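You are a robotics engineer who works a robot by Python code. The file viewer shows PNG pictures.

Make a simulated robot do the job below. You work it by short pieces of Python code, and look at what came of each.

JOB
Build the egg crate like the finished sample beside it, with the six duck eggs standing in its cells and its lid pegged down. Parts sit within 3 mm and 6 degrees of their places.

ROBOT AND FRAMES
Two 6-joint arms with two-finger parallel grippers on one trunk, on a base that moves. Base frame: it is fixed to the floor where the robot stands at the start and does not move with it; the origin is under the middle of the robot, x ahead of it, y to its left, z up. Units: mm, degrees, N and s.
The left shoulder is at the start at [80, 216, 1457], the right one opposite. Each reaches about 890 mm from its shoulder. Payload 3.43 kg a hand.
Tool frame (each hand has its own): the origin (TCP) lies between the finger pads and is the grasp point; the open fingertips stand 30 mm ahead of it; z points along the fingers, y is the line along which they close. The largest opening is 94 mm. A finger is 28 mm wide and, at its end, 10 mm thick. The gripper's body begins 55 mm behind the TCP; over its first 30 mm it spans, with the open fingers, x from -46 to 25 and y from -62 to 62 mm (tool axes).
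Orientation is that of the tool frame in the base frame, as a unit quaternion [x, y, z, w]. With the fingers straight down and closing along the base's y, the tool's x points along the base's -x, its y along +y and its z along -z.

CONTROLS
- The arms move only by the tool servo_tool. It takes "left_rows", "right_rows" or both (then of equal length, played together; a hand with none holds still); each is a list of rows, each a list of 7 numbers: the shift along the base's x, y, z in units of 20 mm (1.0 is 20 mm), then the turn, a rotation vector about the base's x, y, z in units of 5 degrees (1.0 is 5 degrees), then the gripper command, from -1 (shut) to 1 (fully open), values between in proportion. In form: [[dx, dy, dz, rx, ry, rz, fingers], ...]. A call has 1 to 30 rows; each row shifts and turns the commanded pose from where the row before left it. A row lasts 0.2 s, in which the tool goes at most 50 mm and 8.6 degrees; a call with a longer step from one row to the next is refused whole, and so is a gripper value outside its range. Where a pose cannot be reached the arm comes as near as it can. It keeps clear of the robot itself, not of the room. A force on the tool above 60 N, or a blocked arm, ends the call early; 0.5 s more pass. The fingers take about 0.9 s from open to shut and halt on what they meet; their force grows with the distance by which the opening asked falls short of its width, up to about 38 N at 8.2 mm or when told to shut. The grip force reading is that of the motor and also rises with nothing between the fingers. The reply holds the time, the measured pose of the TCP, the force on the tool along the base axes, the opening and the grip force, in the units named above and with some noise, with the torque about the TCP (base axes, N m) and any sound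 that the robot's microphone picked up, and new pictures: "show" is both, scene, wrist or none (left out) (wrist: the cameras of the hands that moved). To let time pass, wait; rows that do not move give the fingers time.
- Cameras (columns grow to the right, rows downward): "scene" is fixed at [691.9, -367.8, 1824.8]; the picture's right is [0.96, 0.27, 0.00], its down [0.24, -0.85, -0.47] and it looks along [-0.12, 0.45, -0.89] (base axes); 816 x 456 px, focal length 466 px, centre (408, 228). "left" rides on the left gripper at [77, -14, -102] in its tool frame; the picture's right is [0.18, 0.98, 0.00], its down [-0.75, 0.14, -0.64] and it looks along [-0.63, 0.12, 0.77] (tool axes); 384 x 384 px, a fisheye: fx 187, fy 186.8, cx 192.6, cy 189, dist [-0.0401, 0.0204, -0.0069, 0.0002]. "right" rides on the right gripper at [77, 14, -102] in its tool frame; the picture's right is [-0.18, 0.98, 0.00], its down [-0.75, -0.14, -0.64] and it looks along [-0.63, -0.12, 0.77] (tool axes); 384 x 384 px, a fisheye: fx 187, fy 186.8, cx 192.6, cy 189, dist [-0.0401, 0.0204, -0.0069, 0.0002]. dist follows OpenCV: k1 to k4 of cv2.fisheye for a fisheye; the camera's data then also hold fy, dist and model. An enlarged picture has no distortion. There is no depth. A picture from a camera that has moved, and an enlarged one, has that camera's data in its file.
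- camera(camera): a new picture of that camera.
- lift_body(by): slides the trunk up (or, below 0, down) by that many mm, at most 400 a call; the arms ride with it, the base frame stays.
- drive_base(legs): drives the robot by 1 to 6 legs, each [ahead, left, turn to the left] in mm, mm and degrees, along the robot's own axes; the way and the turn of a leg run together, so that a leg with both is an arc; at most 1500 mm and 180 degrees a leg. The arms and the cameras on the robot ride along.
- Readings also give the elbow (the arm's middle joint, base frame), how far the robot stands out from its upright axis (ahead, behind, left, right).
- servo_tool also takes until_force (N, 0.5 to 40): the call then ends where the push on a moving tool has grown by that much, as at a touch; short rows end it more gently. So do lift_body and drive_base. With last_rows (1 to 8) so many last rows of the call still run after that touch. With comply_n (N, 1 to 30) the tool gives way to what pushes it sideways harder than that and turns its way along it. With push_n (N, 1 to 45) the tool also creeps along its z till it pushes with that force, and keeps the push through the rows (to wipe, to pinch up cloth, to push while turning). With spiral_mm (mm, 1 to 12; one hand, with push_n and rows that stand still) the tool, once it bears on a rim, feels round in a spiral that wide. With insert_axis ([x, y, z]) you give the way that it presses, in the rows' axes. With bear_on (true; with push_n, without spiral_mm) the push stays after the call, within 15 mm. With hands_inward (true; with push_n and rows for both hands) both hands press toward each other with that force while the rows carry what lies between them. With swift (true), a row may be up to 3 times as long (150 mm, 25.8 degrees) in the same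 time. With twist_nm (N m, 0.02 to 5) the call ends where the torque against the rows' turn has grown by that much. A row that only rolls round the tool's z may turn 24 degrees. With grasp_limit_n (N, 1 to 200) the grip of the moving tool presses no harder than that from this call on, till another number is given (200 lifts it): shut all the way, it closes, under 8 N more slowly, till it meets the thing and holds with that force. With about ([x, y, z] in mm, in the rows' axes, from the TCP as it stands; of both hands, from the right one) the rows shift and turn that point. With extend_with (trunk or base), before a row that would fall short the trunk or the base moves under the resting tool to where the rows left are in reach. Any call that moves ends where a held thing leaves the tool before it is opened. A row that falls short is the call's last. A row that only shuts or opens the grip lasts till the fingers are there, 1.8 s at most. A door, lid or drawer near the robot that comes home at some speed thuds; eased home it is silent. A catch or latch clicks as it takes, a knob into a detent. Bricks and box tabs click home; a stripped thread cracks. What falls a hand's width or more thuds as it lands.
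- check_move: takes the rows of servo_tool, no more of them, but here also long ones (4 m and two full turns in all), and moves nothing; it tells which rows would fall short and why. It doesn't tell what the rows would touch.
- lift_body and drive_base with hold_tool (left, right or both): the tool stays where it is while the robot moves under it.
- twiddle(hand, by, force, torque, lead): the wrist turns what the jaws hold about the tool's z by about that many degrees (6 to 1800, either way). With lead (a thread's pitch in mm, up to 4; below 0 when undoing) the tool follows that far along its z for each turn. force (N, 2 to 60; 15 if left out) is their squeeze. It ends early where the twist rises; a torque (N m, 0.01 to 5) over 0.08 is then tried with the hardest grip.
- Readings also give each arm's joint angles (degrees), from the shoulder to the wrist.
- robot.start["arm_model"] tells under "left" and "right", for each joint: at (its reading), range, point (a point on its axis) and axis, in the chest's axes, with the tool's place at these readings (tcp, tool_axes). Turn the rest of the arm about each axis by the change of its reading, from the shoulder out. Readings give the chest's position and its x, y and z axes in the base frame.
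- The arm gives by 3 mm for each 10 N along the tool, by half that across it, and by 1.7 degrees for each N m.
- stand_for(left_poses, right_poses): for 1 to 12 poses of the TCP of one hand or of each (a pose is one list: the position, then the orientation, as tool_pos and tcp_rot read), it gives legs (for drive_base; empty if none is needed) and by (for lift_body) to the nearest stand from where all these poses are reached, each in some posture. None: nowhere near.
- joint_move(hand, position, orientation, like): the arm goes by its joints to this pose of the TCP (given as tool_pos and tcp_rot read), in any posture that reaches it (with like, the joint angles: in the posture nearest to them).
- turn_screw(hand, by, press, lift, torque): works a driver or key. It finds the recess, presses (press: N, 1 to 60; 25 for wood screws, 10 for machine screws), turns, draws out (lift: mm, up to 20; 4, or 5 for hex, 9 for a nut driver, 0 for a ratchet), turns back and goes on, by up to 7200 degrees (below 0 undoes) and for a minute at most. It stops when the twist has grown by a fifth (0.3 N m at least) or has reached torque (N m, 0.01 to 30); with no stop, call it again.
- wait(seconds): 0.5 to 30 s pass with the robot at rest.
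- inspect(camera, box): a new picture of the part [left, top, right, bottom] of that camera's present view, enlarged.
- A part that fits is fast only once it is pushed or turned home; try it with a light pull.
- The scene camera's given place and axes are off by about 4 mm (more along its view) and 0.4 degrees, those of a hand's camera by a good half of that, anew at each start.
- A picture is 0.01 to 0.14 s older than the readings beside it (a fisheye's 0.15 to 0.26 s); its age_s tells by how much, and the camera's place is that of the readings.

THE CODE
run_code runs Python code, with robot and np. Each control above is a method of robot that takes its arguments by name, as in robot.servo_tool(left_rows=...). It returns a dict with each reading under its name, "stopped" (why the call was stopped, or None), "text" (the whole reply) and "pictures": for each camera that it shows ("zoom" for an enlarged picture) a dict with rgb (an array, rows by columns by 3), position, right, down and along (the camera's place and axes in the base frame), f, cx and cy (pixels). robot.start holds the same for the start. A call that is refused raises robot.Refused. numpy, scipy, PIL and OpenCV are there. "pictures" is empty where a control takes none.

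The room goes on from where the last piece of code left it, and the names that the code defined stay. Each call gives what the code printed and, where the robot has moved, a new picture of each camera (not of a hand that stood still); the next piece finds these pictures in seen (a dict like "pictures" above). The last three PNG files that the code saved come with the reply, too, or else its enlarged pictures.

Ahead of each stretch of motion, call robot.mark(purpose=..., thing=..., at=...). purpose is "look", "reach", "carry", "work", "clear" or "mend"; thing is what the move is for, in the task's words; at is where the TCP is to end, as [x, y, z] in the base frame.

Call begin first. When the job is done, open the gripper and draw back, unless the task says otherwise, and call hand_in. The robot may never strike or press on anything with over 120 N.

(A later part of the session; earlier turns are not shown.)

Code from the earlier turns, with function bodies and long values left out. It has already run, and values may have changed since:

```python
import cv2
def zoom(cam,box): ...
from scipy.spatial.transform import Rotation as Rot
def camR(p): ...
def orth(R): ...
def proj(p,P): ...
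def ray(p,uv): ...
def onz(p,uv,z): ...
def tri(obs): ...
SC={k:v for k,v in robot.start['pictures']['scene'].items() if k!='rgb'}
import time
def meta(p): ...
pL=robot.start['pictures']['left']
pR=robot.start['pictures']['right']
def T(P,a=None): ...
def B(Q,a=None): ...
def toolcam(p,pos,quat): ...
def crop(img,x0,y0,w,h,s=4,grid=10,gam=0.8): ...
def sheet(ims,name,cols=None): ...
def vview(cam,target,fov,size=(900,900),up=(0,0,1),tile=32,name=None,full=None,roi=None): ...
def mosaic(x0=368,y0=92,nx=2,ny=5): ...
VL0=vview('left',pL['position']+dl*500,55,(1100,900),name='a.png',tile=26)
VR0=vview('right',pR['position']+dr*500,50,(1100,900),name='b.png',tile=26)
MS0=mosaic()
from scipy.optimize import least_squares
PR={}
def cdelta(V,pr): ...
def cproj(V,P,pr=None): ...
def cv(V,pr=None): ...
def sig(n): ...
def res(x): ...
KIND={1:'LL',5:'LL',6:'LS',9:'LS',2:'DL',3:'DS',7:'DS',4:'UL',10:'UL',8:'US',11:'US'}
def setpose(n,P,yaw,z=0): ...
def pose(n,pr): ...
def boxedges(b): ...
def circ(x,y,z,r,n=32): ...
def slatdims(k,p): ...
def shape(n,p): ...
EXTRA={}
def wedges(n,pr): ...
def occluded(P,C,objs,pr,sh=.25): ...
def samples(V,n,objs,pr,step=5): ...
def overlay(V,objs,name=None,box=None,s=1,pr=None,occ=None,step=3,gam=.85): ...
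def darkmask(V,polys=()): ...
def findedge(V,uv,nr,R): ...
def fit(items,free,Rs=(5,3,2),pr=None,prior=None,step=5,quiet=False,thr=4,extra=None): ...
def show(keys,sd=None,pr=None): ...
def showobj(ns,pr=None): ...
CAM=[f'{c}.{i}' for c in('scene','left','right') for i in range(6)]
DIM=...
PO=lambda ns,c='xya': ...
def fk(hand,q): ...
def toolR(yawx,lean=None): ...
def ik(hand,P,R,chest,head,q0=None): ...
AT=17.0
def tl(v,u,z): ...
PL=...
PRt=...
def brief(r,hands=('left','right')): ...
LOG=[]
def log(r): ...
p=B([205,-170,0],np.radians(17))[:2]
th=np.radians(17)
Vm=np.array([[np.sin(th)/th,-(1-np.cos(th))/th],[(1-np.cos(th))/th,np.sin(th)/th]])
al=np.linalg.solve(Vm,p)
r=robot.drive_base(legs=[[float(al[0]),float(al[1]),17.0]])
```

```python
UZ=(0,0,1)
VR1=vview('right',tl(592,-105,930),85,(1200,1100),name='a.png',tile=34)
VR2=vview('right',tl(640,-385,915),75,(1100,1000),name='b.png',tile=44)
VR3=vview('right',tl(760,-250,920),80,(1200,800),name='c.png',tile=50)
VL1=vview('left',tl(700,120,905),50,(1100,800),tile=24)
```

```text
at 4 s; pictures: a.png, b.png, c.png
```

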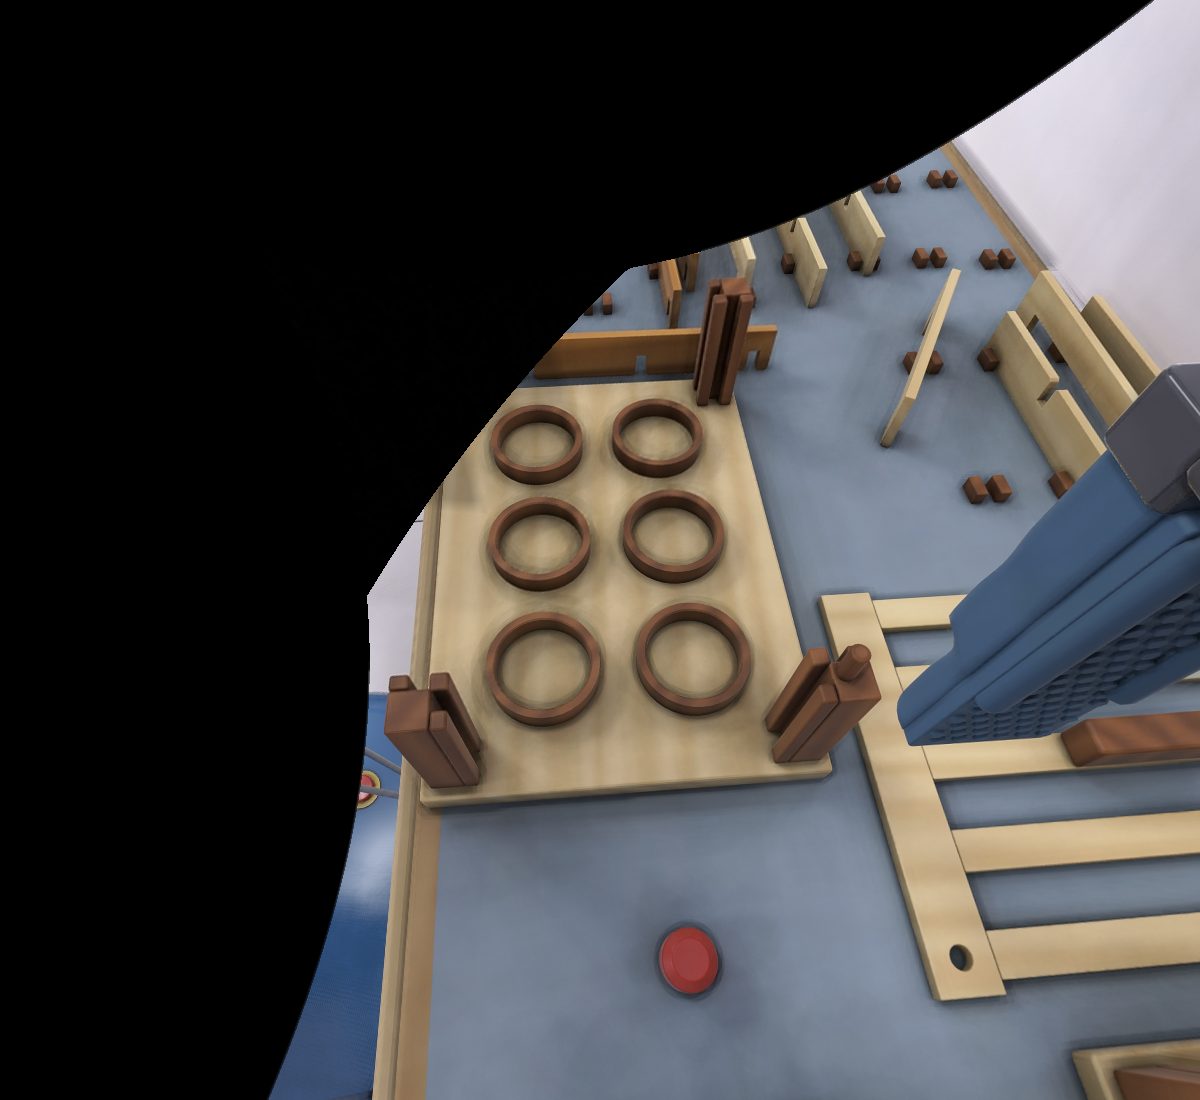

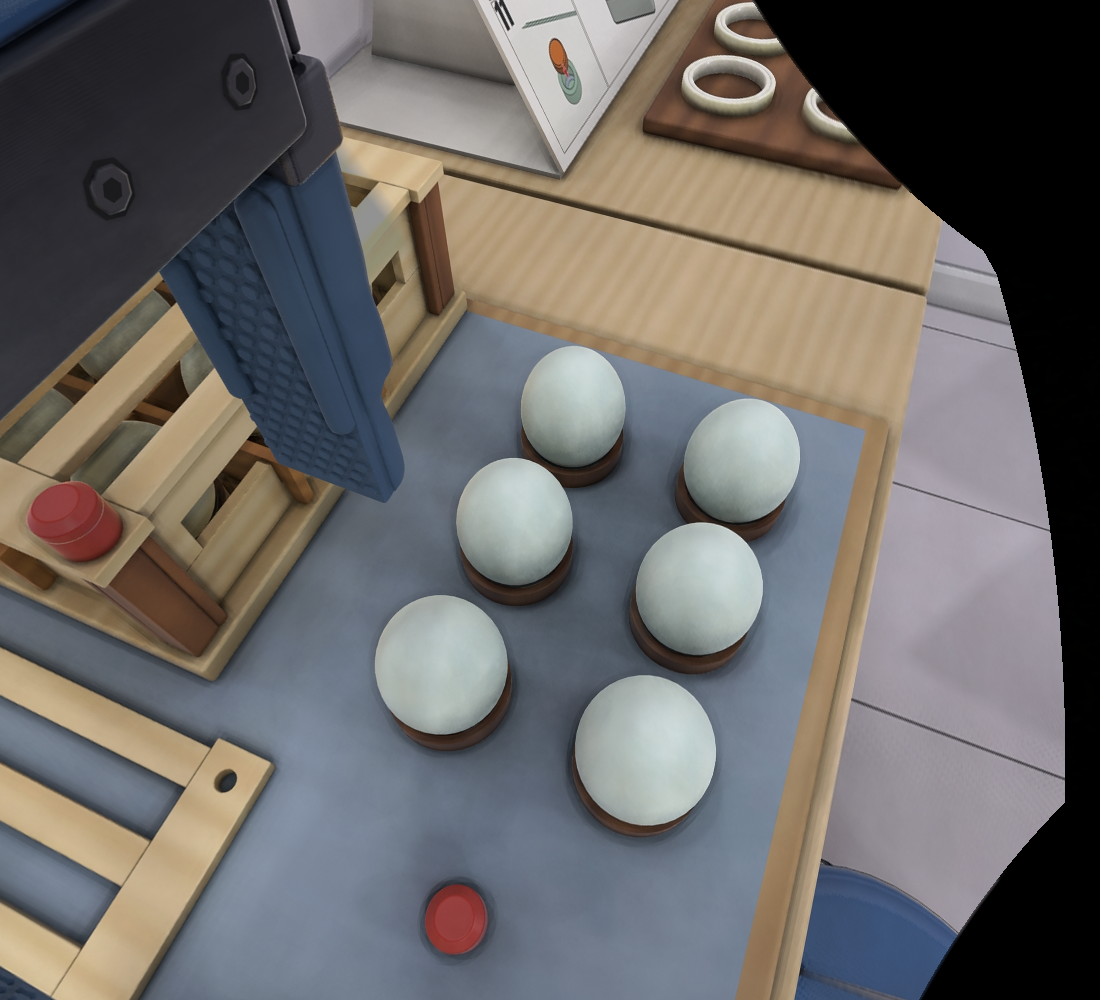

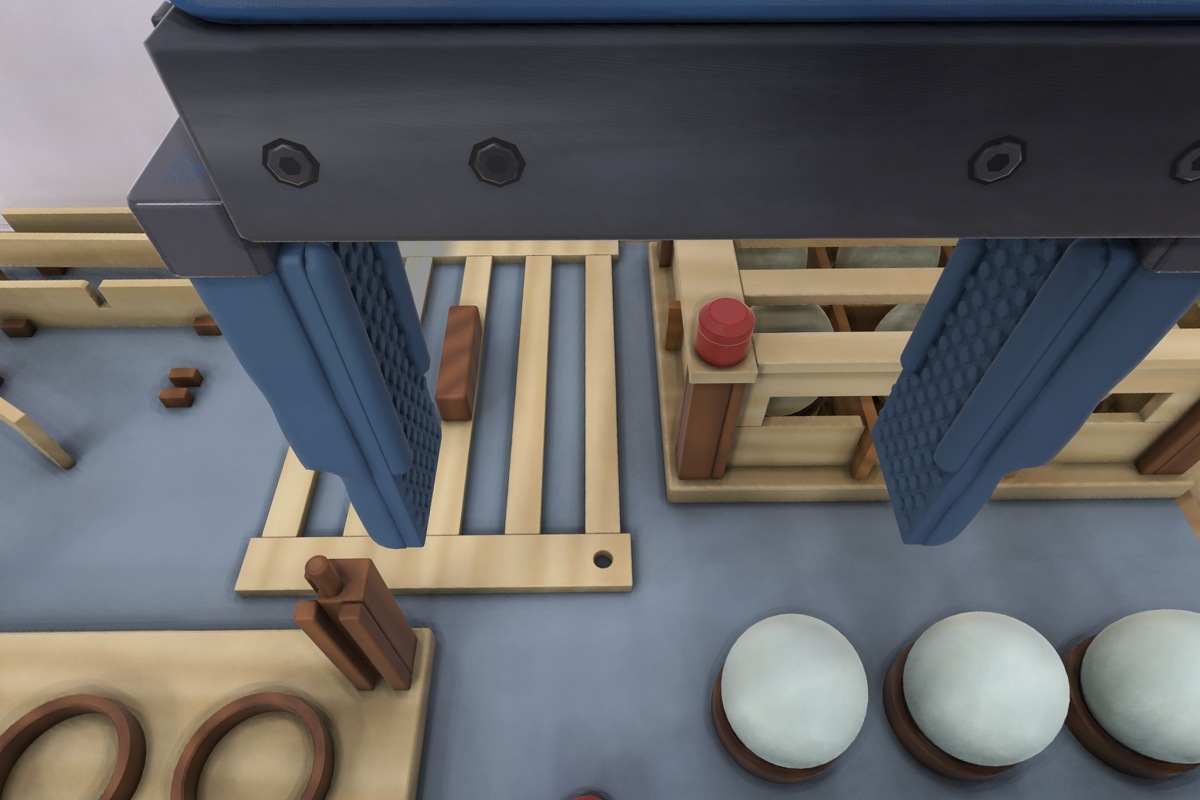

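```python
MOUNT={}
def remount():
    for h in('left','right'):
        ps=[];Rs=[]
        for e in LOG:
            if h+'_tool_pos' not in e: continue
            R=Rot.from_quat(e[h+'_tcp_rot']).as_matrix();c=e['cam'+h]
            ps.append(R.T@(c['position']-np.array(e[h+'_tool_pos'])));Rs.append(orth(camR(c))@R)
        ps=np.array(ps);nom=np.array([77,-14 if h=='left' else 14,-102.])
        mean=(ps.sum(0)+nom*8)/(len(ps)+8)
        MOUNT[h]=(np.clip(mean,nom-.5,nom+.5),orth(np.mean(Rs,0)),ps)
remount()
for h in MOUNT: print(h,MOUNT[h][0],MOUNT[h][2],np.round(MOUNT[h][1],4).tolist())
def toolfromcam(c,h):
    R=orth(camR(c)).T@MOUNT[h][1];return c['position']-R@MOUNT[h][0],R
def tool(h): return toolfromcam(robot.camera(camera=h)['pictures'][h],h)
def gripboxes(op,m=2.):
    Bx=[[(-25-m,25+m),(-52-m,52+m),(-125,-50+m)],[(-46,0),(-25,25),(-125,-55)],[(-45,45),(-45,45),(-250,-125)]]
    for s in(-1,1):
        a=op/2
        Bx.append([(-14-m,14+m),(s*(a-min(m,1.)),s*(a+10+m))[::s],(0,30+m)]);Bx.append([(-15-m,15+m),(s*(a-min(m,1.)),s*(a+17+m))[::s],(-70,9+m)])
    return np.array(Bx,float)
def gripmask(V,hands,m=2.):
    h,w=V['rgb'].shape[:2];darkmask(V);mk=V['mask'].astype(np.uint8);C,R=cdelta(V,PR)
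    s=4;uu,vv=np.meshgrid(np.arange(0,w,s)+s/2,np.arange(0,h,s)+s/2);D=ray(cv(V),np.c_[uu.ravel(),vv.ravel()]);occ=np.zeros(len(D),bool)
    for P,Rt,op in hands:
        p=(C-P)@Rt;d=D@Rt;d[np.abs(d)<1e-9]=1e-9
        for b in gripboxes(op,m):
            t0=(b[:,0]-p)/d;t1=(b[:,1]-p)/d;lo=np.minimum(t0,t1).max(1);hi=np.maximum(t0,t1).min(1);occ|=(hi>lo)&(hi>0)
    o=cv2.resize(occ.reshape(uu.shape).astype(np.uint8),(uu.shape[1]*s,uu.shape[0]*s),interpolation=cv2.INTER_NEAREST)[:h,:w]
    V['mask']=(mk>0)&(o==0)
for V in(VR1,VR2,VR3): gripmask(V,[(*toolfromcam(V['src'],'right'),94.3)],3)
gripmask(VL1,[(*toolfromcam(VL1['src'],'left'),94.3)],3)
# lid
def lidshape(n,p):
    a,b,e,t=p['la'],p['lb'],p['le'],p['lt'];Bx=[[(-a,a),(b-e,b),(0,t)],[(-a,a),(-b,-b+e),(0,t)]]
    for i in range(-2,3):Bx.append([(i*p['lp']-p['lw']/2,i*p['lp']+p['lw']/2),(-b+e,b-e),(0,t)])
    Bx.append([(-p['hw']/2,p['hw']/2),(-p['hlen']/2,p['hlen']/2),(t,t+p['hh'])])
    E=[]
    for q in Bx:E+=boxedges(q)
    for s in(-1,1):E+=circ(-s*p['hx'],s*p['hy'],t,p['hr'],12)
    return np.array(E,float),np.array(Bx,float),[]
EXTRA['lid']=lidshape
cm=cv(MS0)
pts=T(onz(cm,[(554,930),(1120,913),(591,1326),(654,1323),(612,928),(620,1294),(1096,940),(615,938),(618,972),(624,1019),(627,1054),(651,1274),(654,1312)],896.7));print(pts)
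print(T(tri([(cm,(795,1079)),(cv(VR3),(468,403))])[0]),T(tri([(cm,(951,1074)),(cv(VR3),(449,306))])[0]),T(tri([(cm,(620,1294)),(cv(VR3),(603,559)),(cv(VR1),(961,957))])[0]))
print(T(onz(cm,[(795,1079),(951,1074),(800,1111),(956,1106)],912)))
```

```text
left [  77.3   -14.09 -102.11] [[  78.8   -14.8  -101.9 ]
 [  78.21  -15.4  -102.54]
 [  77.32  -12.75 -102.75]] [[0.1836, 0.983, -0.0008], [-0.7535, 0.1402, -0.6423], [-0.6313, 0.1185, 0.7664]]
right [  77.06   14.29 -101.63] [[  78.     14.9  -100.6 ]
 [  76.8    14.9  -100.2 ]
 [  76.86   15.41 -101.09]] [[-0.1839, 0.9829, -0.0001], [-0.7534, -0.141, -0.6423], [-0.6313, -0.1181, 0.7665]]
[[ 686.01 -116.3   896.7 ]
 [ 894.24 -117.43  896.7 ]
 [ 684.28 -265.54  896.7 ]
 [ 705.8  -265.35  896.7 ]
 [ 707.26 -116.31  896.7 ]
 [ 695.34 -254.68  896.7 ]
 [ 883.37 -127.98  896.7 ]
 [ 707.92 -120.38  896.7 ]
 [ 707.56 -134.01  896.7 ]
 [ 707.74 -152.59  896.7 ]
 [ 707.34 -166.21  896.7 ]
 [ 706.73 -248.01  896.7 ]
 [ 706.24 -261.49  896.7 ]]
[ 757.32 -194.61  924.44] [ 816.18 -184.9   916.77] [ 697.08 -253.17  898.08]
[[ 762.3  -184.41  912.  ]
 [ 817.17 -184.67  912.  ]
 [ 762.4  -196.41  912.  ]
 [ 816.95 -196.69  912.  ]]
at 4 s; pictures: none, as the robot has not moved
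```

```python
PR.update(la=74.5,lb=104.5,le=21.5,lt=5.,lp=32.,lw=13.6,hw=14.,hlen=56.,hh=15.,hx=63.6,hy=93.7,hr=3.6,dx=63.6,dy=93.6,dr=2.8)
setpose('lid',B([789.3,-191.3,0]),16.75-90)
OBJ=[f's{i}' for i in range(1,12)]+['base','cap1','cap2','lid']
darkmask(MS0,[[(745,1300),(1225,1285),(1400,2100),(700,2100)]])
VIEWS=[MS0,VL0,VR0,VR1,VR2,VR3,VL1]
for V in VIEWS:V['w']=.5
LD='la lb le lt lp lw hw hlen hh hx hy hr'.split()
overlay(VR1,OBJ,'b.png',(350,150,1200,1100));
t0=time.time()
sd=fit([(V,OBJ,OBJ) for V in VIEWS],CAM+PO(OBJ[:12]+['lid'])+PO(['cap1','cap2'],'xy')+['z0'],Rs=(9,6,4),step=8)
sd=fit([(V,OBJ,OBJ) for V in VIEWS],CAM+DIM+LD+PO(OBJ[:12]+['lid'])+PO(['cap1','cap2'],'xy'),Rs=(4,3,2),step=7)
print(time.time()-t0);show(CAM,sd);show(DIM+LD,sd);showobj(OBJ)
overlay(VR1,OBJ,'a.png',(350,230,1050,1030),2);overlay(VR3,OBJ,'c.png');
```

```text
n 11720 med px 0.35 within1 0.84
n 13173 med px 0.26 within1 0.93
62.366791009902954
scene.0=1.28±1.19  scene.1=-4.86±1.20  scene.2=5.50±1.44  scene.3=0.09±0.05  scene.4=0.25±0.04  scene.5=-0.14±0.05  left.0=5.78±0.30  left.1=-0.39±0.69  left.2=0.29±0.77  left.3=0.24±0.04  left.4=0.13±0.05  left.5=-0.32±0.05  right.0=1.97±0.88  right.1=-3.10±0.86  right.2=-2.99±0.88  right.3=-0.12±0.03  right.4=0.27±0.04  right.5=-0.04±0.04
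z0=889.38±0.98  t=4.91±0.04  hl=27.26±0.13  hu=35.36±0.12  hd=27.50±0.13  Ll=177.80±0.32  Ls=118.07±0.27  Ldl=207.47±0.51  Lds=147.61±0.31  nw=6.13±0.19  nd=13.96±0.36  nb=14.39±0.39  pitch=60.09±0.07  leg=15.69±0.24  legh=17.71±0.20  ba=76.67±0.11  bb=106.80±0.13  tb=11.37±0.13  H=64.21±0.13  wx=64.05±0.09  wy=94.16±0.13  g=3.13±0.06  cx0=59.75±0.09  cx1=72.79±0.09  cy0=90.19±0.12  cy1=102.79±0.12  dp=4.60±0.07  dx=63.94±0.22  dy=94.24±0.24  ro=22.48±0.04  ri=18.94±0.05  rh=9.86±0.09  capr=8.93±0.06  caph=17.51±0.35  capr2=5.73±0.11  caph2=14.21±0.28  la=74.99±0.11  lb=104.77±0.14  le=21.58±0.10  lt=5.14±0.14  lp=32.01±0.04  lw=13.84±0.07  hw=12.84±0.23  hlen=54.72±0.36  hh=17.50±0.32  hx=64.00±0.15  hy=93.97±0.18  hr=3.77±0.09
s1 T [554.93 186.13   0.  ] yaw 107.55 r,p 0.0 0.0
s2 T [644.94 186.5    0.  ] yaw 107.53 r,p 0.0 0.0
s3 T [659.58 191.82   0.  ] yaw 108.52 r,p 0.0 0.0
s4 T [689.92 186.56   0.  ] yaw 107.57 r,p 0.0 0.0
s5 T [734.91 186.88   0.  ] yaw 107.56 r,p 0.0 0.0
s6 T [779.9  187.38   0.  ] yaw 107.56 r,p 0.0 0.0
s7 T [621.47  45.65   0.  ] yaw 17.1 r,p 0.0 0.0
s8 T [775.94  29.92   0.  ] yaw 75.98 r,p 0.0 0.0
s9 T [831.01  -7.57   0.  ] yaw 107.5 r,p 0.0 0.0
s10 T [855.35 -12.81   0.  ] yaw 106.22 r,p 0.0 0.0
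s11 T [875.94  -7.25   0.  ] yaw 107.51 r,p 0.0 0.0
base T [592.44 -81.68   0.  ] yaw 17.53 r,p 0.0 0.0
cap1 T [587.52 250.15   0.  ] yaw 0.0 r,p 0.0 0.0
cap2 T [ 607.31 -244.17    0.  ] yaw 0.0 r,p 0.0 0.0
lid T [ 791.89 -184.9     0.  ] yaw -72.42 r,p 0.0 0.0
at 4 s; pictures: b.png, a.png, c.png
```

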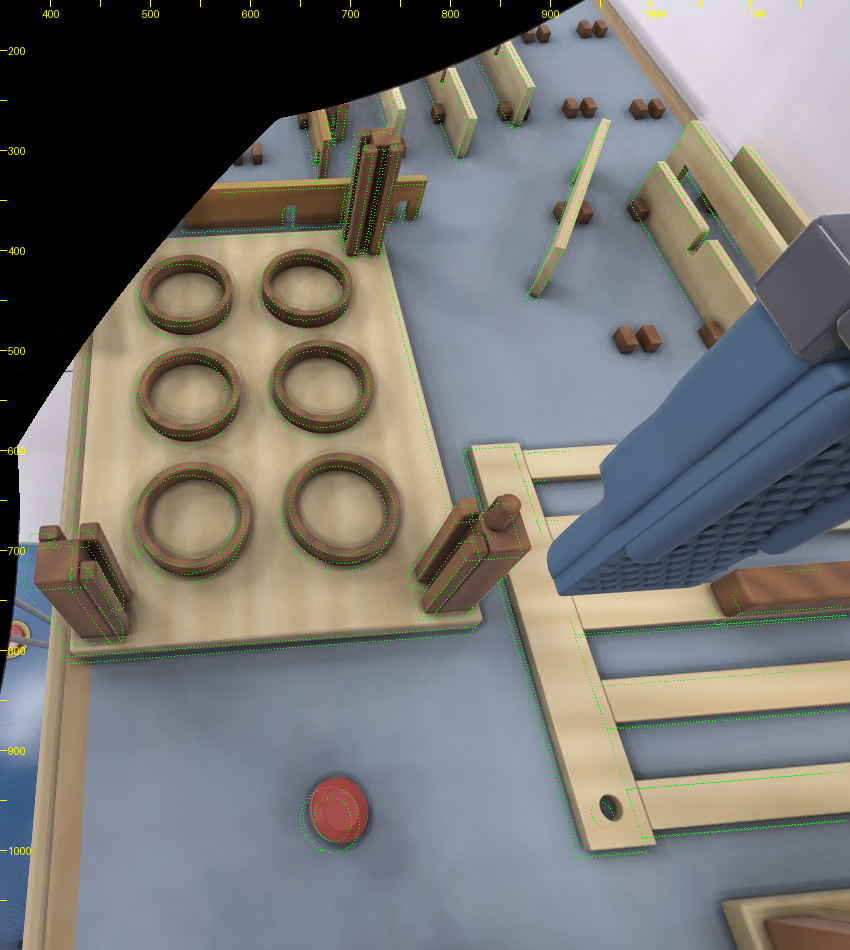

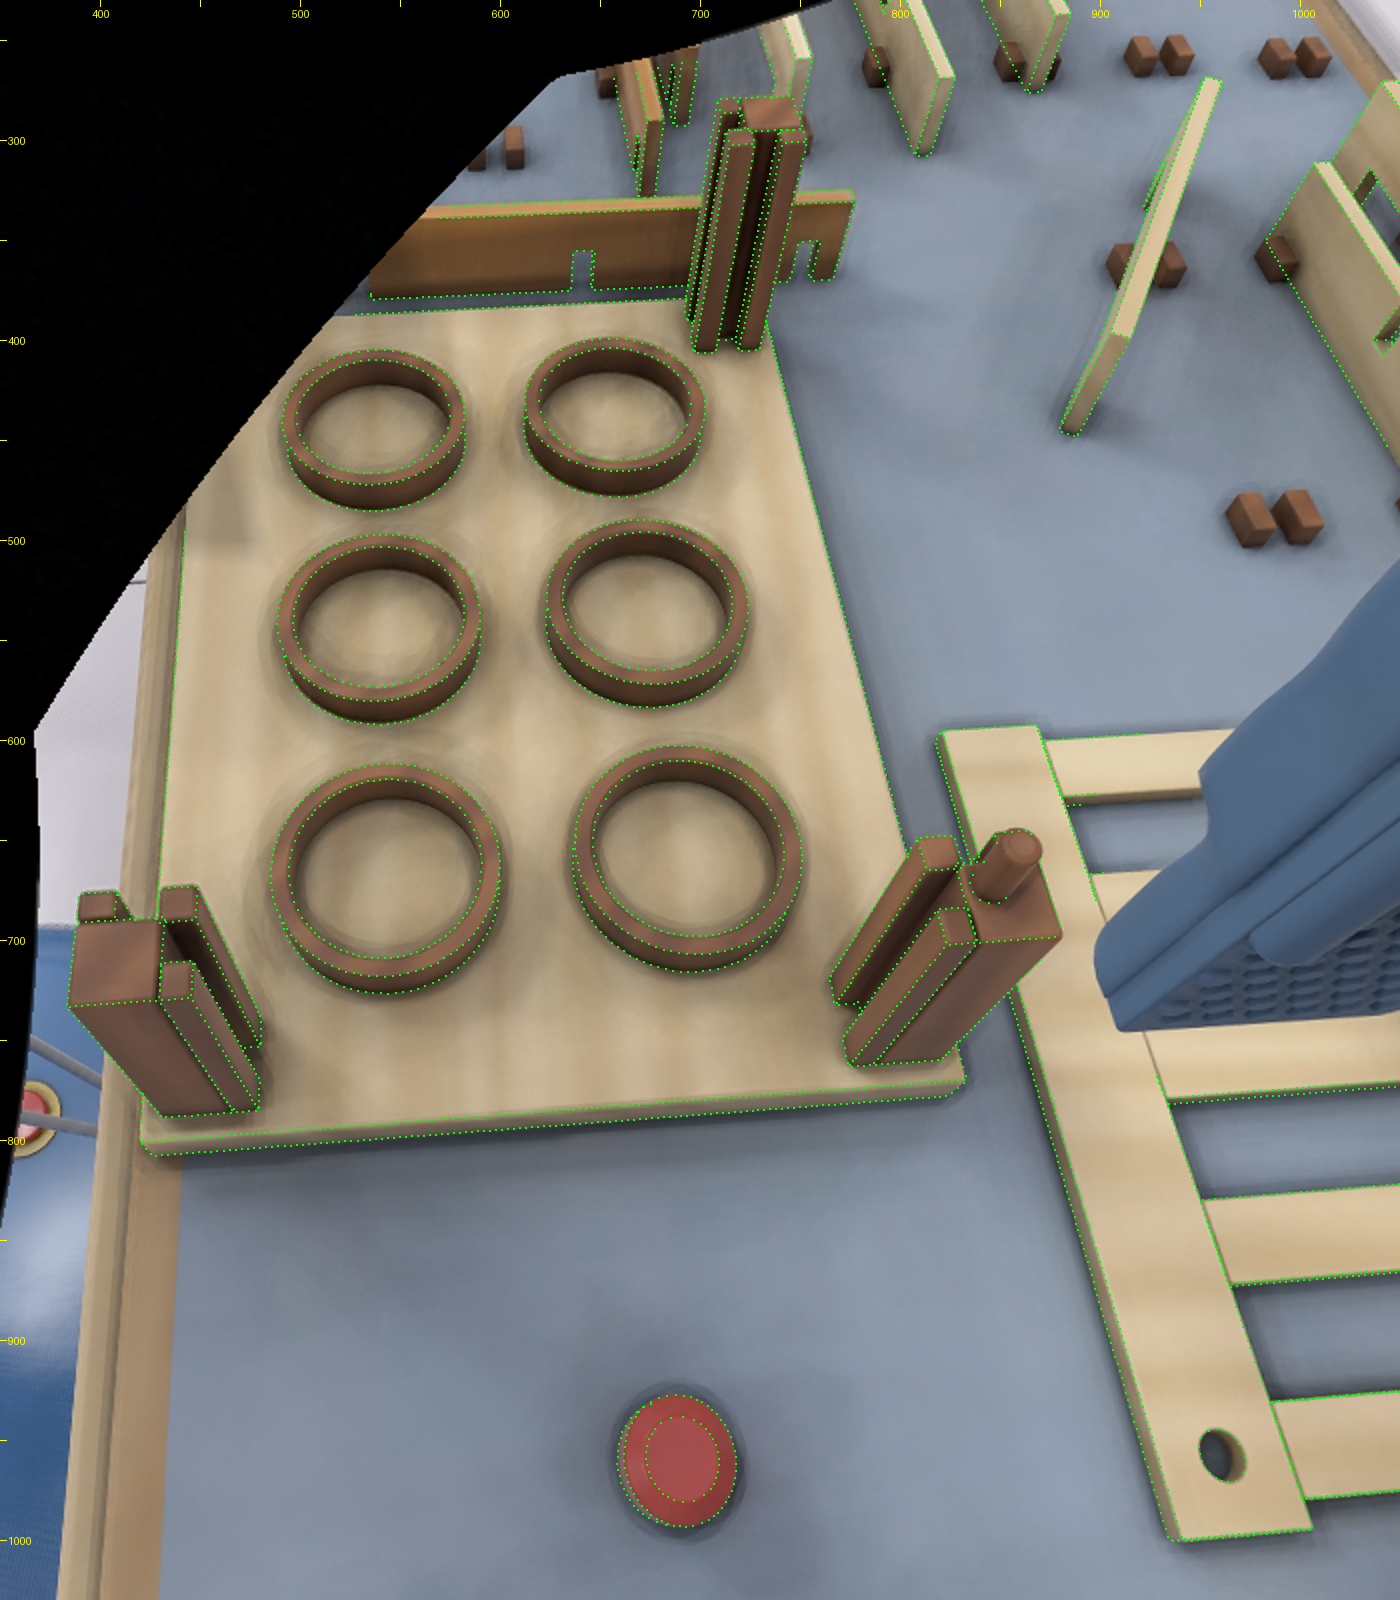

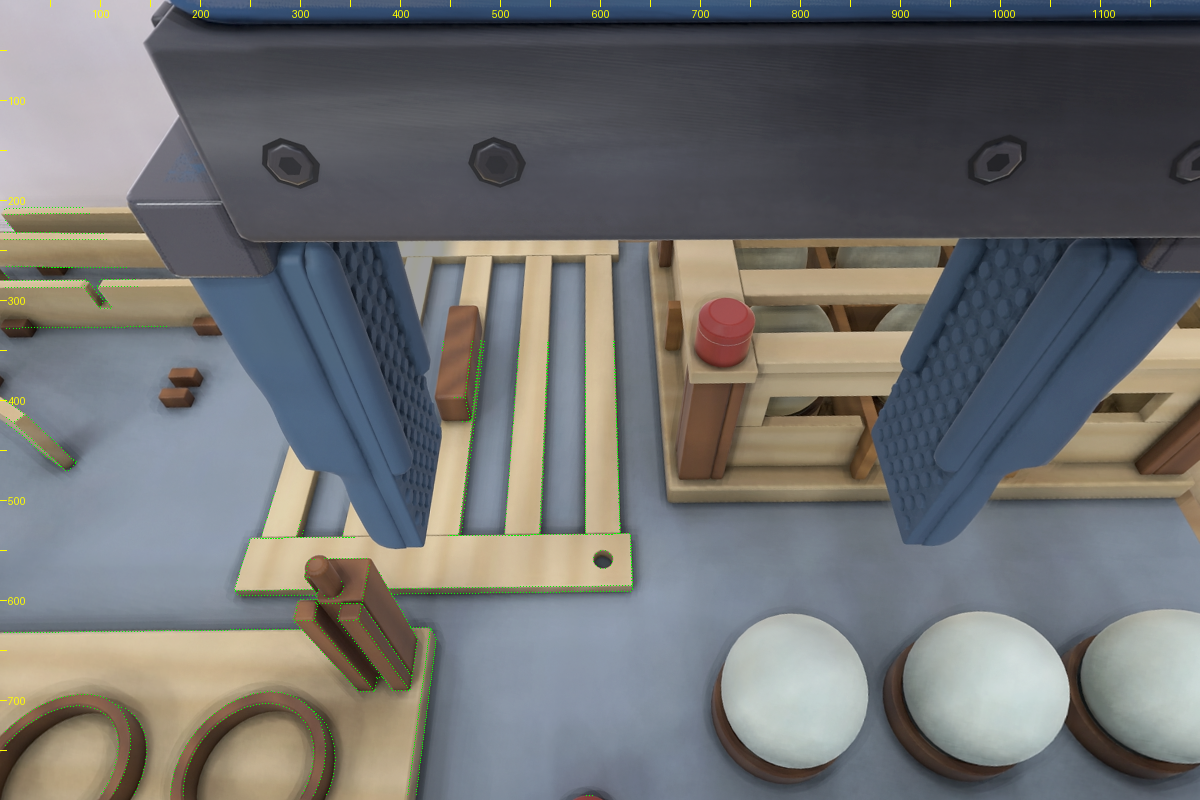

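```python
GV={}
for h,nm in(('left','a.png'),('right','b.png')):
    P,R=tool(h)
    GV[h]=vview(h,P+R@np.array([8,0,-15.]),95,(1400,800),up=-R[:,2],tile=56)
    crop(GV[h]['rgb'],0,0,1400,800,1,50,.7).save(nm)
```

```text
at 4 s; pictures: a.png, b.png
```

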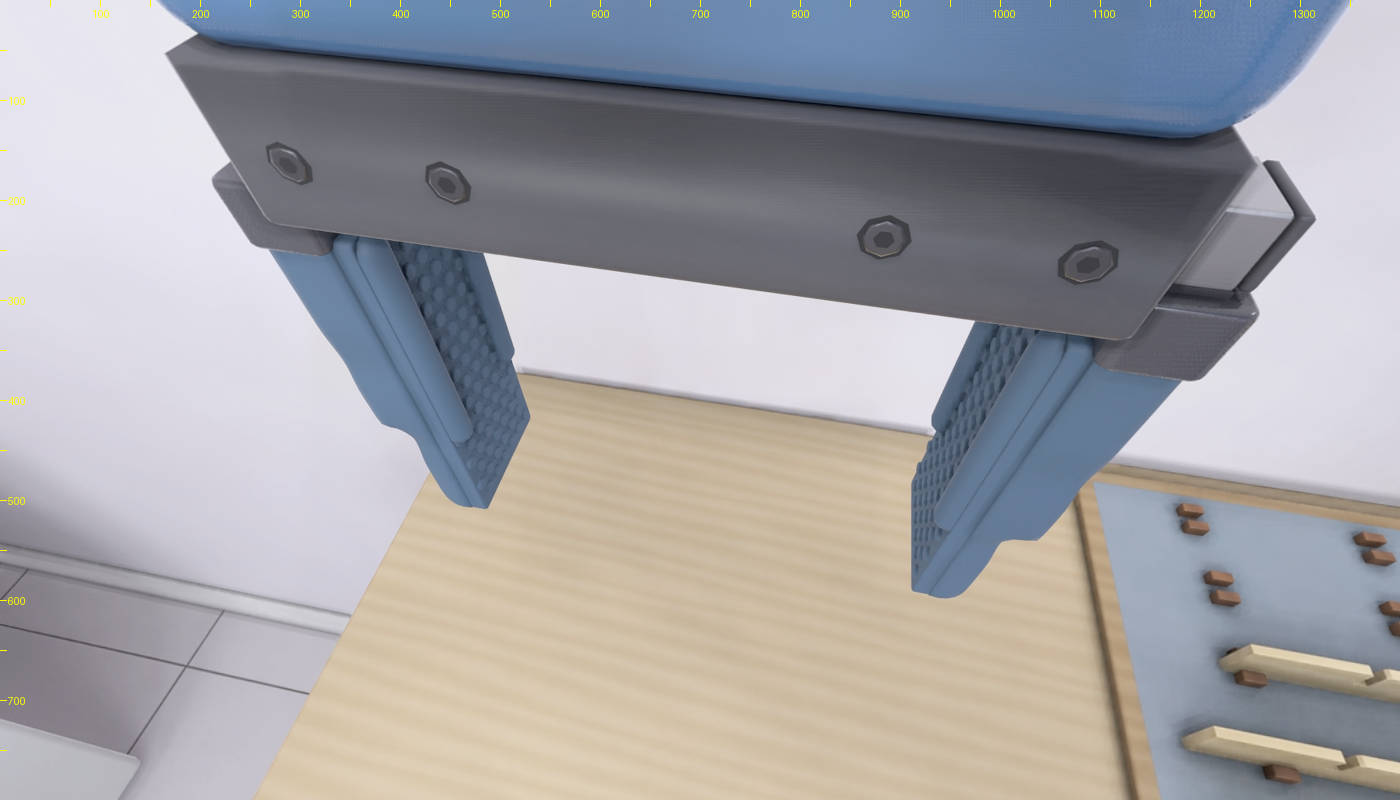

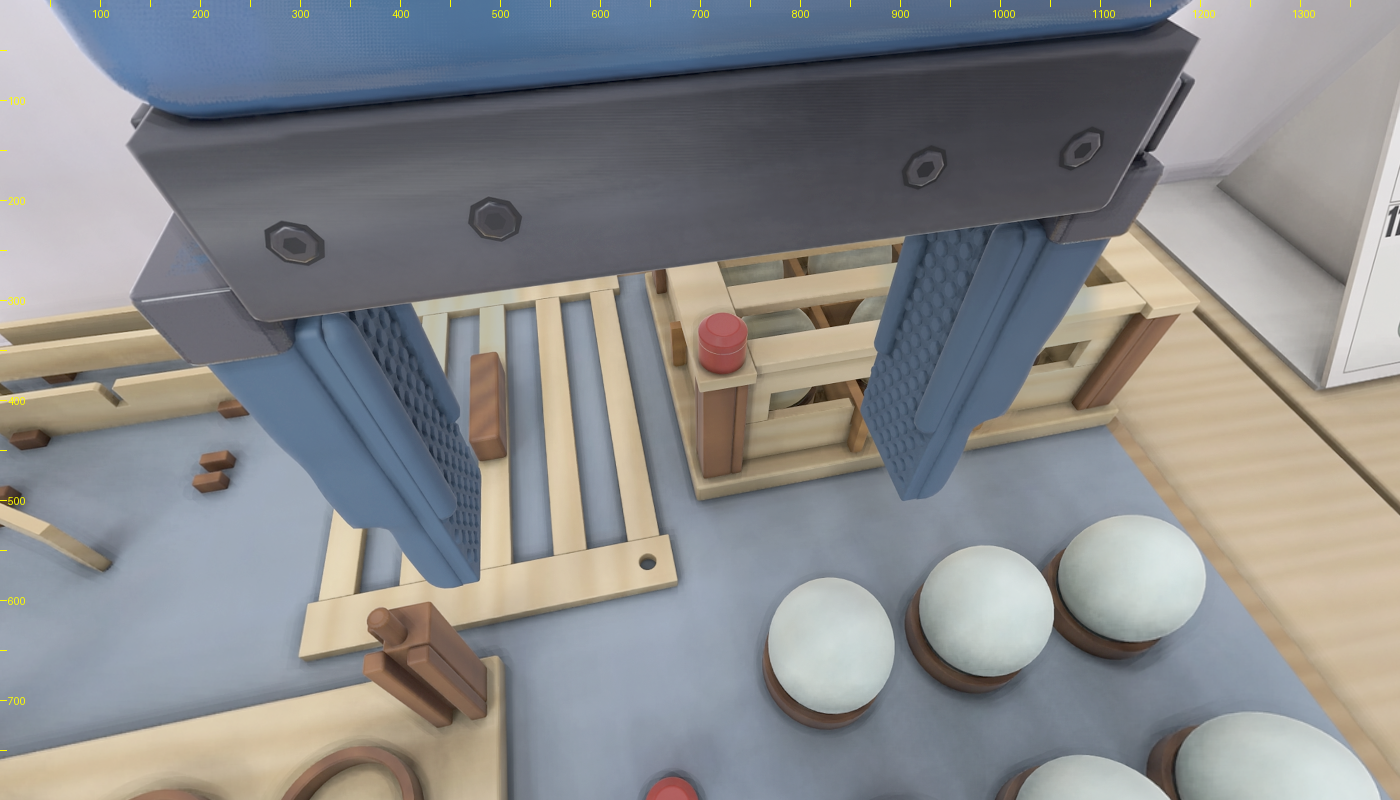

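```python
GP={'left':dict(s=[(288,163),(447,184),(884,238),(1088,264)],tn=[(487,508),(912,591)],tf=[(530,417),(912,483)],rc=[(166,54),(1258,167)],st=[(382,424),(1037,540)]),
'right':dict(s=[(294,245),(495,219),(925,168),(1082,149)],tn=[(479,581),(904,499)],tf=[(481,474),(862,411)],rc=[(128,145),(1199,39)],st=[(353,527),(1005,413)])}
PR.update({'g.xs':22.,'g.zs':-62.,'g.y1':42.,'g.y2':23.,'g.w':14.,'g.xr':22.,'g.yr':50.,'g.zr':-72.,'g.xt':13.,'g.yt':64.,'g.zt':6.,'g.op':47.15})
GK=[k for k in PR if k[:2]=='g.']
GT={h:toolfromcam(GV[h]['src'],h) for h in GV}
def gres(p):
    o=[]
    for h in GV:
        P,R=GT[h];g=GP[h]
        pts=[(p['g.xs'],y,p['g.zs']) for y in(p['g.y1'],p['g.y2'],-p['g.y2'],-p['g.y1'])]+[(p['g.w'],s*p['g.op'],30) for s in(1,-1)]+[(-p['g.w'],s*p['g.op'],30) for s in(1,-1)]+[(p['g.xr'],s*p['g.yr'],p['g.zr']) for s in(1,-1)]+[(p['g.xt'],s*p['g.yt'],p['g.zt']) for s in(1,-1)]
        uv=np.array(g['s']+g['tn']+g['tf']+g['rc']+g['st'],float)+.5
        w=np.array([1,1,1,1,.8,.8,.8,.8,.5,.5,.3,.3])[:,None]
        o.append(((cproj(GV[h],P+np.array(pts)@R.T,p)-uv)*w).ravel())
    return np.r_[np.concatenate(o),(p['g.op']-47.15)/.3]
ks=CAM[6:]+GK
def f_(x):
    p=dict(PR);p.update(zip(ks,x));return np.r_[gres(p),[p[k]/sig(k) for k in CAM[6:]]]
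s=least_squares(f_,[0]*12+[PR[k] for k in GK]);pp=dict(PR);pp.update(zip(ks,s.x));sd_=dict(zip(ks,np.sqrt(np.diag(np.linalg.inv(s.jac.T@s.jac)))))
show(ks,sd_,pp);print(gres(pp))
```

```text
left.0=-1.14±0.27  left.1=0.23±0.29  left.2=2.83±0.69  left.3=0.07±0.11  left.4=0.10±0.10  left.5=-0.20±0.06  right.0=-1.44±0.25  right.1=-1.84±0.30  right.2=1.07±0.70  right.3=-0.01±0.11  right.4=0.15±0.10  right.5=0.08±0.07  g.xs=24.06±0.62  g.zs=-63.62±0.61  g.y1=39.40±0.47  g.y2=21.60±0.26  g.w=13.47±0.13  g.xr=23.42±0.66  g.yr=47.08±0.58  g.zr=-73.63±0.58  g.xt=13.87±1.50  g.yt=61.41±1.43  g.zt=0.53±2.38  g.op=47.76±0.22
[ 0.21  1.    0.24 -0.22 -0.08  0.09  0.46 -0.47 -0.63  0.58 -0.23 -0.45 -0.57  0.25 -0.31 -0.2   0.02 -0.06 -0.33 -0.44 -0.19 -0.24  0.08 -0.04  0.39 -0.84
 -0.    0.89  0.15 -0.16  0.44 -0.2   0.35 -0.62 -1.23  0.85 -0.31  0.53 -1.01 -0.58 -0.32  0.49  0.04  0.01  0.11  0.14 -0.2   0.13  2.04]
at 4 s; pictures: none, as the robot has not moved
```

```python
PR.update({k:pp[k] for k in ks})
_RC={}
def cdelta(V,pr):
    d=np.array([pr[f"{V['cam']}.{i}"] for i in range(6)])
    if V.get('id'): d=d+np.array([pr[f"{V['id']}.{i}"] for i in range(6)])
    if '_Rs' not in V: V['_Rs']=orth(camR(V['src']));V['_R']=orth(camR(V))
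    Rs=V['_Rs'];dR=cv2.Rodrigues(Rs.T@np.radians(d[3:]))[0]
    return V['position']+Rs.T@d[:3],V['_R']@dR.T
VP={}
def vid(Vs,name,st=1.,sr=.1):
    for V in Vs:V['id']=name
    for i in range(6):PR.setdefault(f'{name}.{i}',0.);VP[f'{name}.{i}']=(0,st if i<3 else sr)
    return [f'{name}.{i}' for i in range(6)]
VK=vid([VL0],'vl0')+vid([VR0],'vr0')+vid([VL1],'vl1')+vid([VR1,VR2,VR3],'vr1')
# keep the present solution for each stop as the start
old=dict(zip(CAM[6:],[5.78,-.39,.29,.24,.13,-.32,1.97,-3.10,-2.99,-.12,.27,-.04]))
for n,h in(('vl0','left'),('vl1','left'),('vr0','right'),('vr1','right')):
    for i in range(6):PR[f'{n}.{i}']=old[f'{h}.{i}']-PR[f'{h}.{i}']
PRI=dict(VP);PRI['pitch']=(60,.03)
t0=time.time()
sd=fit([(V,OBJ,OBJ) for V in VIEWS],CAM+VK+GK+['z0']+PO(OBJ[:12]+['lid'])+PO(['cap1','cap2'],'xy'),Rs=(4,3,3,2),step=9,prior=PRI,extra=gres)
print(time.time()-t0);show(CAM,sd);show(VK,sd);show(GK+['z0'],sd);showobj(OBJ)
```

```text
n 10489 med px 0.23 within1 0.93
56.81665921211243
scene.0=1.78±1.00  scene.1=-0.12±0.97  scene.2=4.93±0.77  scene.3=0.08±0.04  scene.4=0.32±0.04  scene.5=-0.04±0.05  left.0=-0.98±0.18  left.1=0.27±0.20  left.2=2.44±0.64  left.3=0.08±0.06  left.4=0.06±0.06  left.5=-0.19±0.05  right.0=-1.61±0.17  right.1=-1.89±0.20  right.2=0.68±0.65  right.3=-0.07±0.06  right.4=0.21±0.06  right.5=0.05±0.05
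vl0.0=2.74±0.55  vl0.1=0.21±0.59  vl0.2=0.91±0.59  vl0.3=0.03±0.07  vl0.4=0.02±0.06  vl0.5=-0.00±0.06  vr0.0=0.07±0.56  vr0.1=0.41±0.58  vr0.2=-0.38±0.58  vr0.3=-0.00±0.06  vr0.4=0.01±0.06  vr0.5=-0.04±0.06  vl1.0=0.85±0.57  vl1.1=-0.30±0.62  vl1.2=-0.47±0.63  vl1.3=0.03±0.07  vl1.4=0.03±0.06  vl1.5=0.04±0.06  vr1.0=-0.72±0.51  vr1.1=-0.91±0.56  vr1.2=-0.96±0.56  vr1.3=-0.07±0.06  vr1.4=-0.01±0.06  vr1.5=-0.02±0.05
g.xs=24.50±0.49  g.zs=-64.06±0.53  g.y1=39.26±0.38  g.y2=21.52±0.21  g.w=13.51±0.13  g.xr=23.79±0.57  g.yr=46.97±0.51  g.zr=-74.00±0.54  g.xt=14.09±1.29  g.yt=61.41±1.23  g.zt=0.22±2.03  g.op=47.87±0.21  z0=887.52±0.76
s1 T [557.03 181.53   0.  ] yaw 107.43 r,p 0.0 0.0
s2 T [647.06 181.75   0.  ] yaw 107.4 r,p 0.0 0.0
s3 T [661.71 187.05   0.  ] yaw 108.39 r,p 0.0 0.0
s4 T [692.05 181.69   0.  ] yaw 107.43 r,p 0.0 0.0
s5 T [737.08 181.95   0.  ] yaw 107.41 r,p 0.0 0.0
s6 T [782.11 182.25   0.  ] yaw 107.41 r,p 0.0 0.0
s7 T [623.28  40.96   0.  ] yaw 16.94 r,p 0.0 0.0
s8 T [777.72  24.84   0.  ] yaw 75.85 r,p 0.0 0.0
s9 T [832.74 -12.79   0.  ] yaw 107.37 r,p 0.0 0.0
s10 T [857.1 -18.    0. ] yaw 106.11 r,p 0.0 0.0
s11 T [877.68 -12.54   0.  ] yaw 107.4 r,p 0.0 0.0
base T [594.   -86.37   0.  ] yaw 17.42 r,p 0.0 0.0
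cap1 T [589.77 245.58   0.  ] yaw 0.0 r,p 0.0 0.0
cap2 T [ 608.56 -248.88    0.  ] yaw 0.0 r,p 0.0 0.0
lid T [ 793.28 -189.96    0.  ] yaw -72.54 r,p 0.0 0.0
at 4 s; pictures: none, as the robot has not moved
```

```python
AT=17.41
def TT(P): return T(P,np.radians(AT))
def G(op): return float(np.clip(op/47.1-1,-1,1))
EST={};GRIP={'left':1.,'right':1.}
def toolfit(V):
    "tool pose in the model's frame, from a fitted view"
    h=V['cam'];P,R=toolfromcam(V['src'],h)
    C1,R1=cdelta(V,PR);C0,R0=cdelta({k:v for k,v in V.items() if k!='id'},PR)
    D=R1.T@R0;return C1+D@(P-C0),D@R
EST['left']=toolfit(VL1);EST['right']=toolfit(VR1)
def path(h,wps,vmax=42,wmax=7.5,acc=.35,blend=25,n=None,start=None,vend=None):
    "wps: list of (P,R,grip); gives poses for each row"
    P0,R0=start or EST[h];K=[(np.array(P0,float),R0,GRIP[h])]+[(np.array(p,float),R,g) for p,R,g in wps]
    X=[]
    for (a,Ra,ga),(b,Rb,gb) in zip(K,K[1:]):
        rv=Rot.from_matrix(Rb@Ra.T).as_rotvec();c=max(np.linalg.norm(b-a),np.degrees(np.linalg.norm(rv))*vmax/wmax,abs(gb-ga)*vmax/.4 if gb>-1 else 0,.5);k=int(np.ceil(c*2))
        s=np.arange(k)/k;Rr=Rot.from_rotvec(s[:,None]*rv)*Rot.from_matrix(Ra@R0.T)
        X.append(np.c_[a+s[:,None]*(b-a),Rr.as_rotvec(),ga+s*(gb-ga)])
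    X.append(np.r_[K[-1][0],Rot.from_matrix(K[-1][1]@R0.T).as_rotvec(),K[-1][2]][None]);X=np.vstack(X)
    if blend and len(wps)>1:
        m=min(int(blend*2),len(X)-1);Xp=np.vstack([2*X[0]-X[m:0:-1],X,2*X[-1]-X[-2:-m-2:-1]]);w=np.hanning(2*m+3)[1:-1];w/=w.sum()
        X=np.stack([np.convolve(Xp[:,i],w,'valid') for i in range(7)],1)
    L=(len(X)-1)/2
    a=acc*vmax;ve=vend or a*.6
    def prof(N):
        i=np.arange(N);return np.minimum(np.minimum(a*(i+.8),ve+a*.8*(N-1-i)),vmax)
    N=1
    while prof(N).sum()<L:N+=1
    N=max(N,n or 0);v=prof(N);s=np.cumsum(v)/v.sum()*(len(X)-1)
    Y=np.stack([np.interp(s,np.arange(len(X)),X[:,i]) for i in range(7)],1)
    return [(y[:3],Rot.from_rotvec(y[3:6]).as_matrix()@R0,float(np.clip(y[6],-1,1))) for y in Y]
def torows(h,poses,start=None):
    P,R=start or EST[h];rows=[]
    for p,r,g in poses:
        rows.append([*map(float,(p-P)/20),*map(float,np.degrees(Rot.from_matrix(r@R.T).as_rotvec())/5),g]);P,R=p,r
    return rows
def run(left=None,right=None,check=True,quiet=False,**kw):
    PS={h:list(p) for h,p in(('left',left),('right',right)) if p};N=max(map(len,PS.values()))
    for h in PS:PS[h]+=[PS[h][-1]]*(N-len(PS[h]))
    rows={h+'_rows':torows(h,PS[h]) for h in PS}
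    if check:
        c=robot.check_move(**rows)
        if 'every row is in reach' not in c['text']: print('CHECK',c['text']);raise RuntimeError('not in reach')
    r=robot.servo_tool(**rows,**kw);e=log(r)
    for h in PS:
        GRIP[h]=PS[h][-1][2]
        EST[h]=PS[h][-1][:2] if not r['stopped'] else toolfromcam(e['cam'+h],h)
    if not quiet: print('rows',N,end=' ');brief(r,PS)
    return r
def pp_(P,R=None):
    if R is None:P,R=P
    e=Rot.from_matrix(R@toolR(np.degrees(np.arctan2(R[1,0],R[0,0]))).T).as_rotvec()
    return f"T{TT(P)} yaw {np.degrees(np.arctan2(R[1,0],R[0,0]))%360:.2f} lean(v,u) {TT(np.degrees(e))[:2]}"
for h in EST:print(h,pp_(EST[h]),'|',pp_(tool(h)))
def slattop(n):
    o,R=pose(n,PR);L,h,_,_=slatdims(KIND[int(n[1:])],PR);return o+R@[0,0,h]
hov=slattop('s1')+[0,0,30+18];Rg=toolR(PR['s1.a'])
pl=path('left',[(hov+[0,0,45]+tl(10,40,0),Rg,G(30)),(hov,Rg,G(26))])
pr_=path('right',[(tl(650,-400,1042),toolR(AT+180),1.)],n=len(pl))
print(len(pl),[np.round(TT(p[0])).tolist() for p in pl])
print(robot.check_move(left_rows=torows('left',pl),right_rows=torows('right',pr_))['text'])
showobj(['s1']);print(TT(hov))
```

```text
left T[ 698.41  508.34 1149.65] yaw 196.99 lean(v,u) [0.08 0.17] | T[ 699.15  507.53 1149.53] yaw 197.00 lean(v,u) [0.04 0.13]
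right T[ 655.8  -268.33 1048.2 ] yaw 197.07 lean(v,u) [0.04 0.16] | T[ 657.1  -267.83 1047.94] yaw 197.07 lean(v,u) [0.07 0.23]
17 [[696.0, 502.0, 1147.0], [689.0, 488.0, 1140.0], [679.0, 466.0, 1129.0], [669.0, 443.0, 1118.0], [659.0, 421.0, 1107.0], [648.0, 398.0, 1095.0], [638.0, 375.0, 1084.0], [628.0, 353.0, 1073.0], [618.0, 330.0, 1062.0], [608.0, 308.0, 1051.0], [597.0, 285.0, 1040.0], [587.0, 262.0, 1029.0], [577.0, 240.0, 1018.0], [567.0, 217.0, 1004.0], [562.0, 197.0, 983.0], [559.0, 185.0, 969.0], [558.0, 179.0, 963.0]]
every row is in reach
s1 T [557.03 181.53   0.  ] yaw 107.43 r,p 0.0 0.0
[557.69 179.48 962.78]
at 4 s; pictures: scene
```

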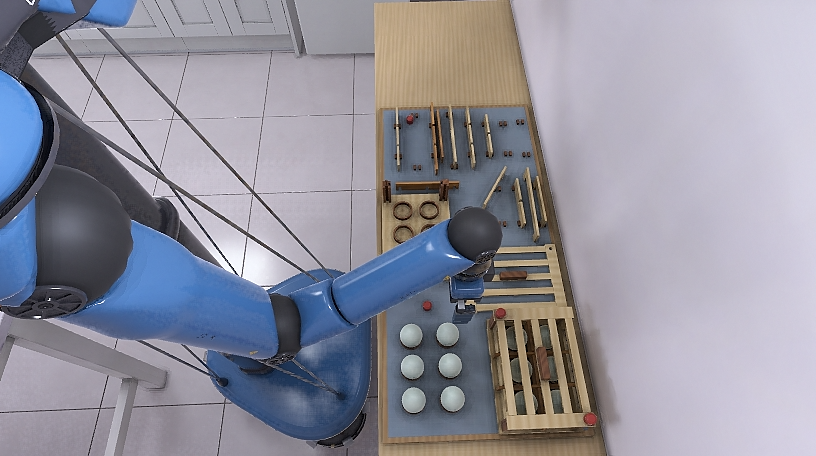

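```python
robot.mark(purpose='reach',thing='first long lower wall board',at=hov.round(1).tolist())
r=run(pl,pr_)
for h in EST:print(h,pp_(EST[h]),'|',pp_(tool(h)))
NV=[0]
def look(h,target,fov,size,tile=56,name=None,up=None,op=None,m=2.5):
    full=robot.camera(camera=h)['pictures'][h];P,R=toolfromcam(full,h)
    V=vview(h,target,fov,size,up=-R[:,0] if up is None else up,tile=tile,full=full,name=name)
    op=LOG[-1][h+'_opening'] if op is None else op
    gripmask(V,[(P,R,op)],m);V['op']=op;return V
def newid(Vs):
    NV[0]+=1;return vid(Vs,f'v{NV[0]}')
V1=look('left',slattop('s1')+tl(25,35,-10),85,(1100,1100),tile=50)
k1=newid([V1]);overlay(V1,OBJ,'a.png');
```

```text
rows 17 t 7.6 stopped None chest [246.1, -101.1, 1505.7]
left [477.2, 337.2, 962.5] [0.591, 0.806, -0.001, 0.001] F [-1.0, -1.3, 0.2] Tq [0.02, 0.0, -0.02] open 26.0 grip 0.0 q [27.0, -8.4, 0.0, 109.6, 0.1, -101.3, -116.5]
right [739.2, -188.9, 1042.7] [-0.148, 0.989, 0.0, 0.001] F [-0.8, -0.2, 0.4] Tq [0.0, 0.0, -0.01] open 94.3 grip 0.1 q [1.8, 4.1, 0.0, 110.9, 0.0, -115.0, -1.8]
left T[557.69 179.48 962.78] yaw 107.43 lean(v,u) [-0. -0.] | T[554.82 178.62 963.1 ] yaw 107.53 lean(v,u) [-0.09  0.06]
right T[ 650. -400. 1042.] yaw 197.41 lean(v,u) [-0. -0.] | T[ 649.96 -401.01 1042.88] yaw 196.99 lean(v,u) [ 0.05 -0.01]
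at 8 s; pictures: scene, right, left, a.png
```

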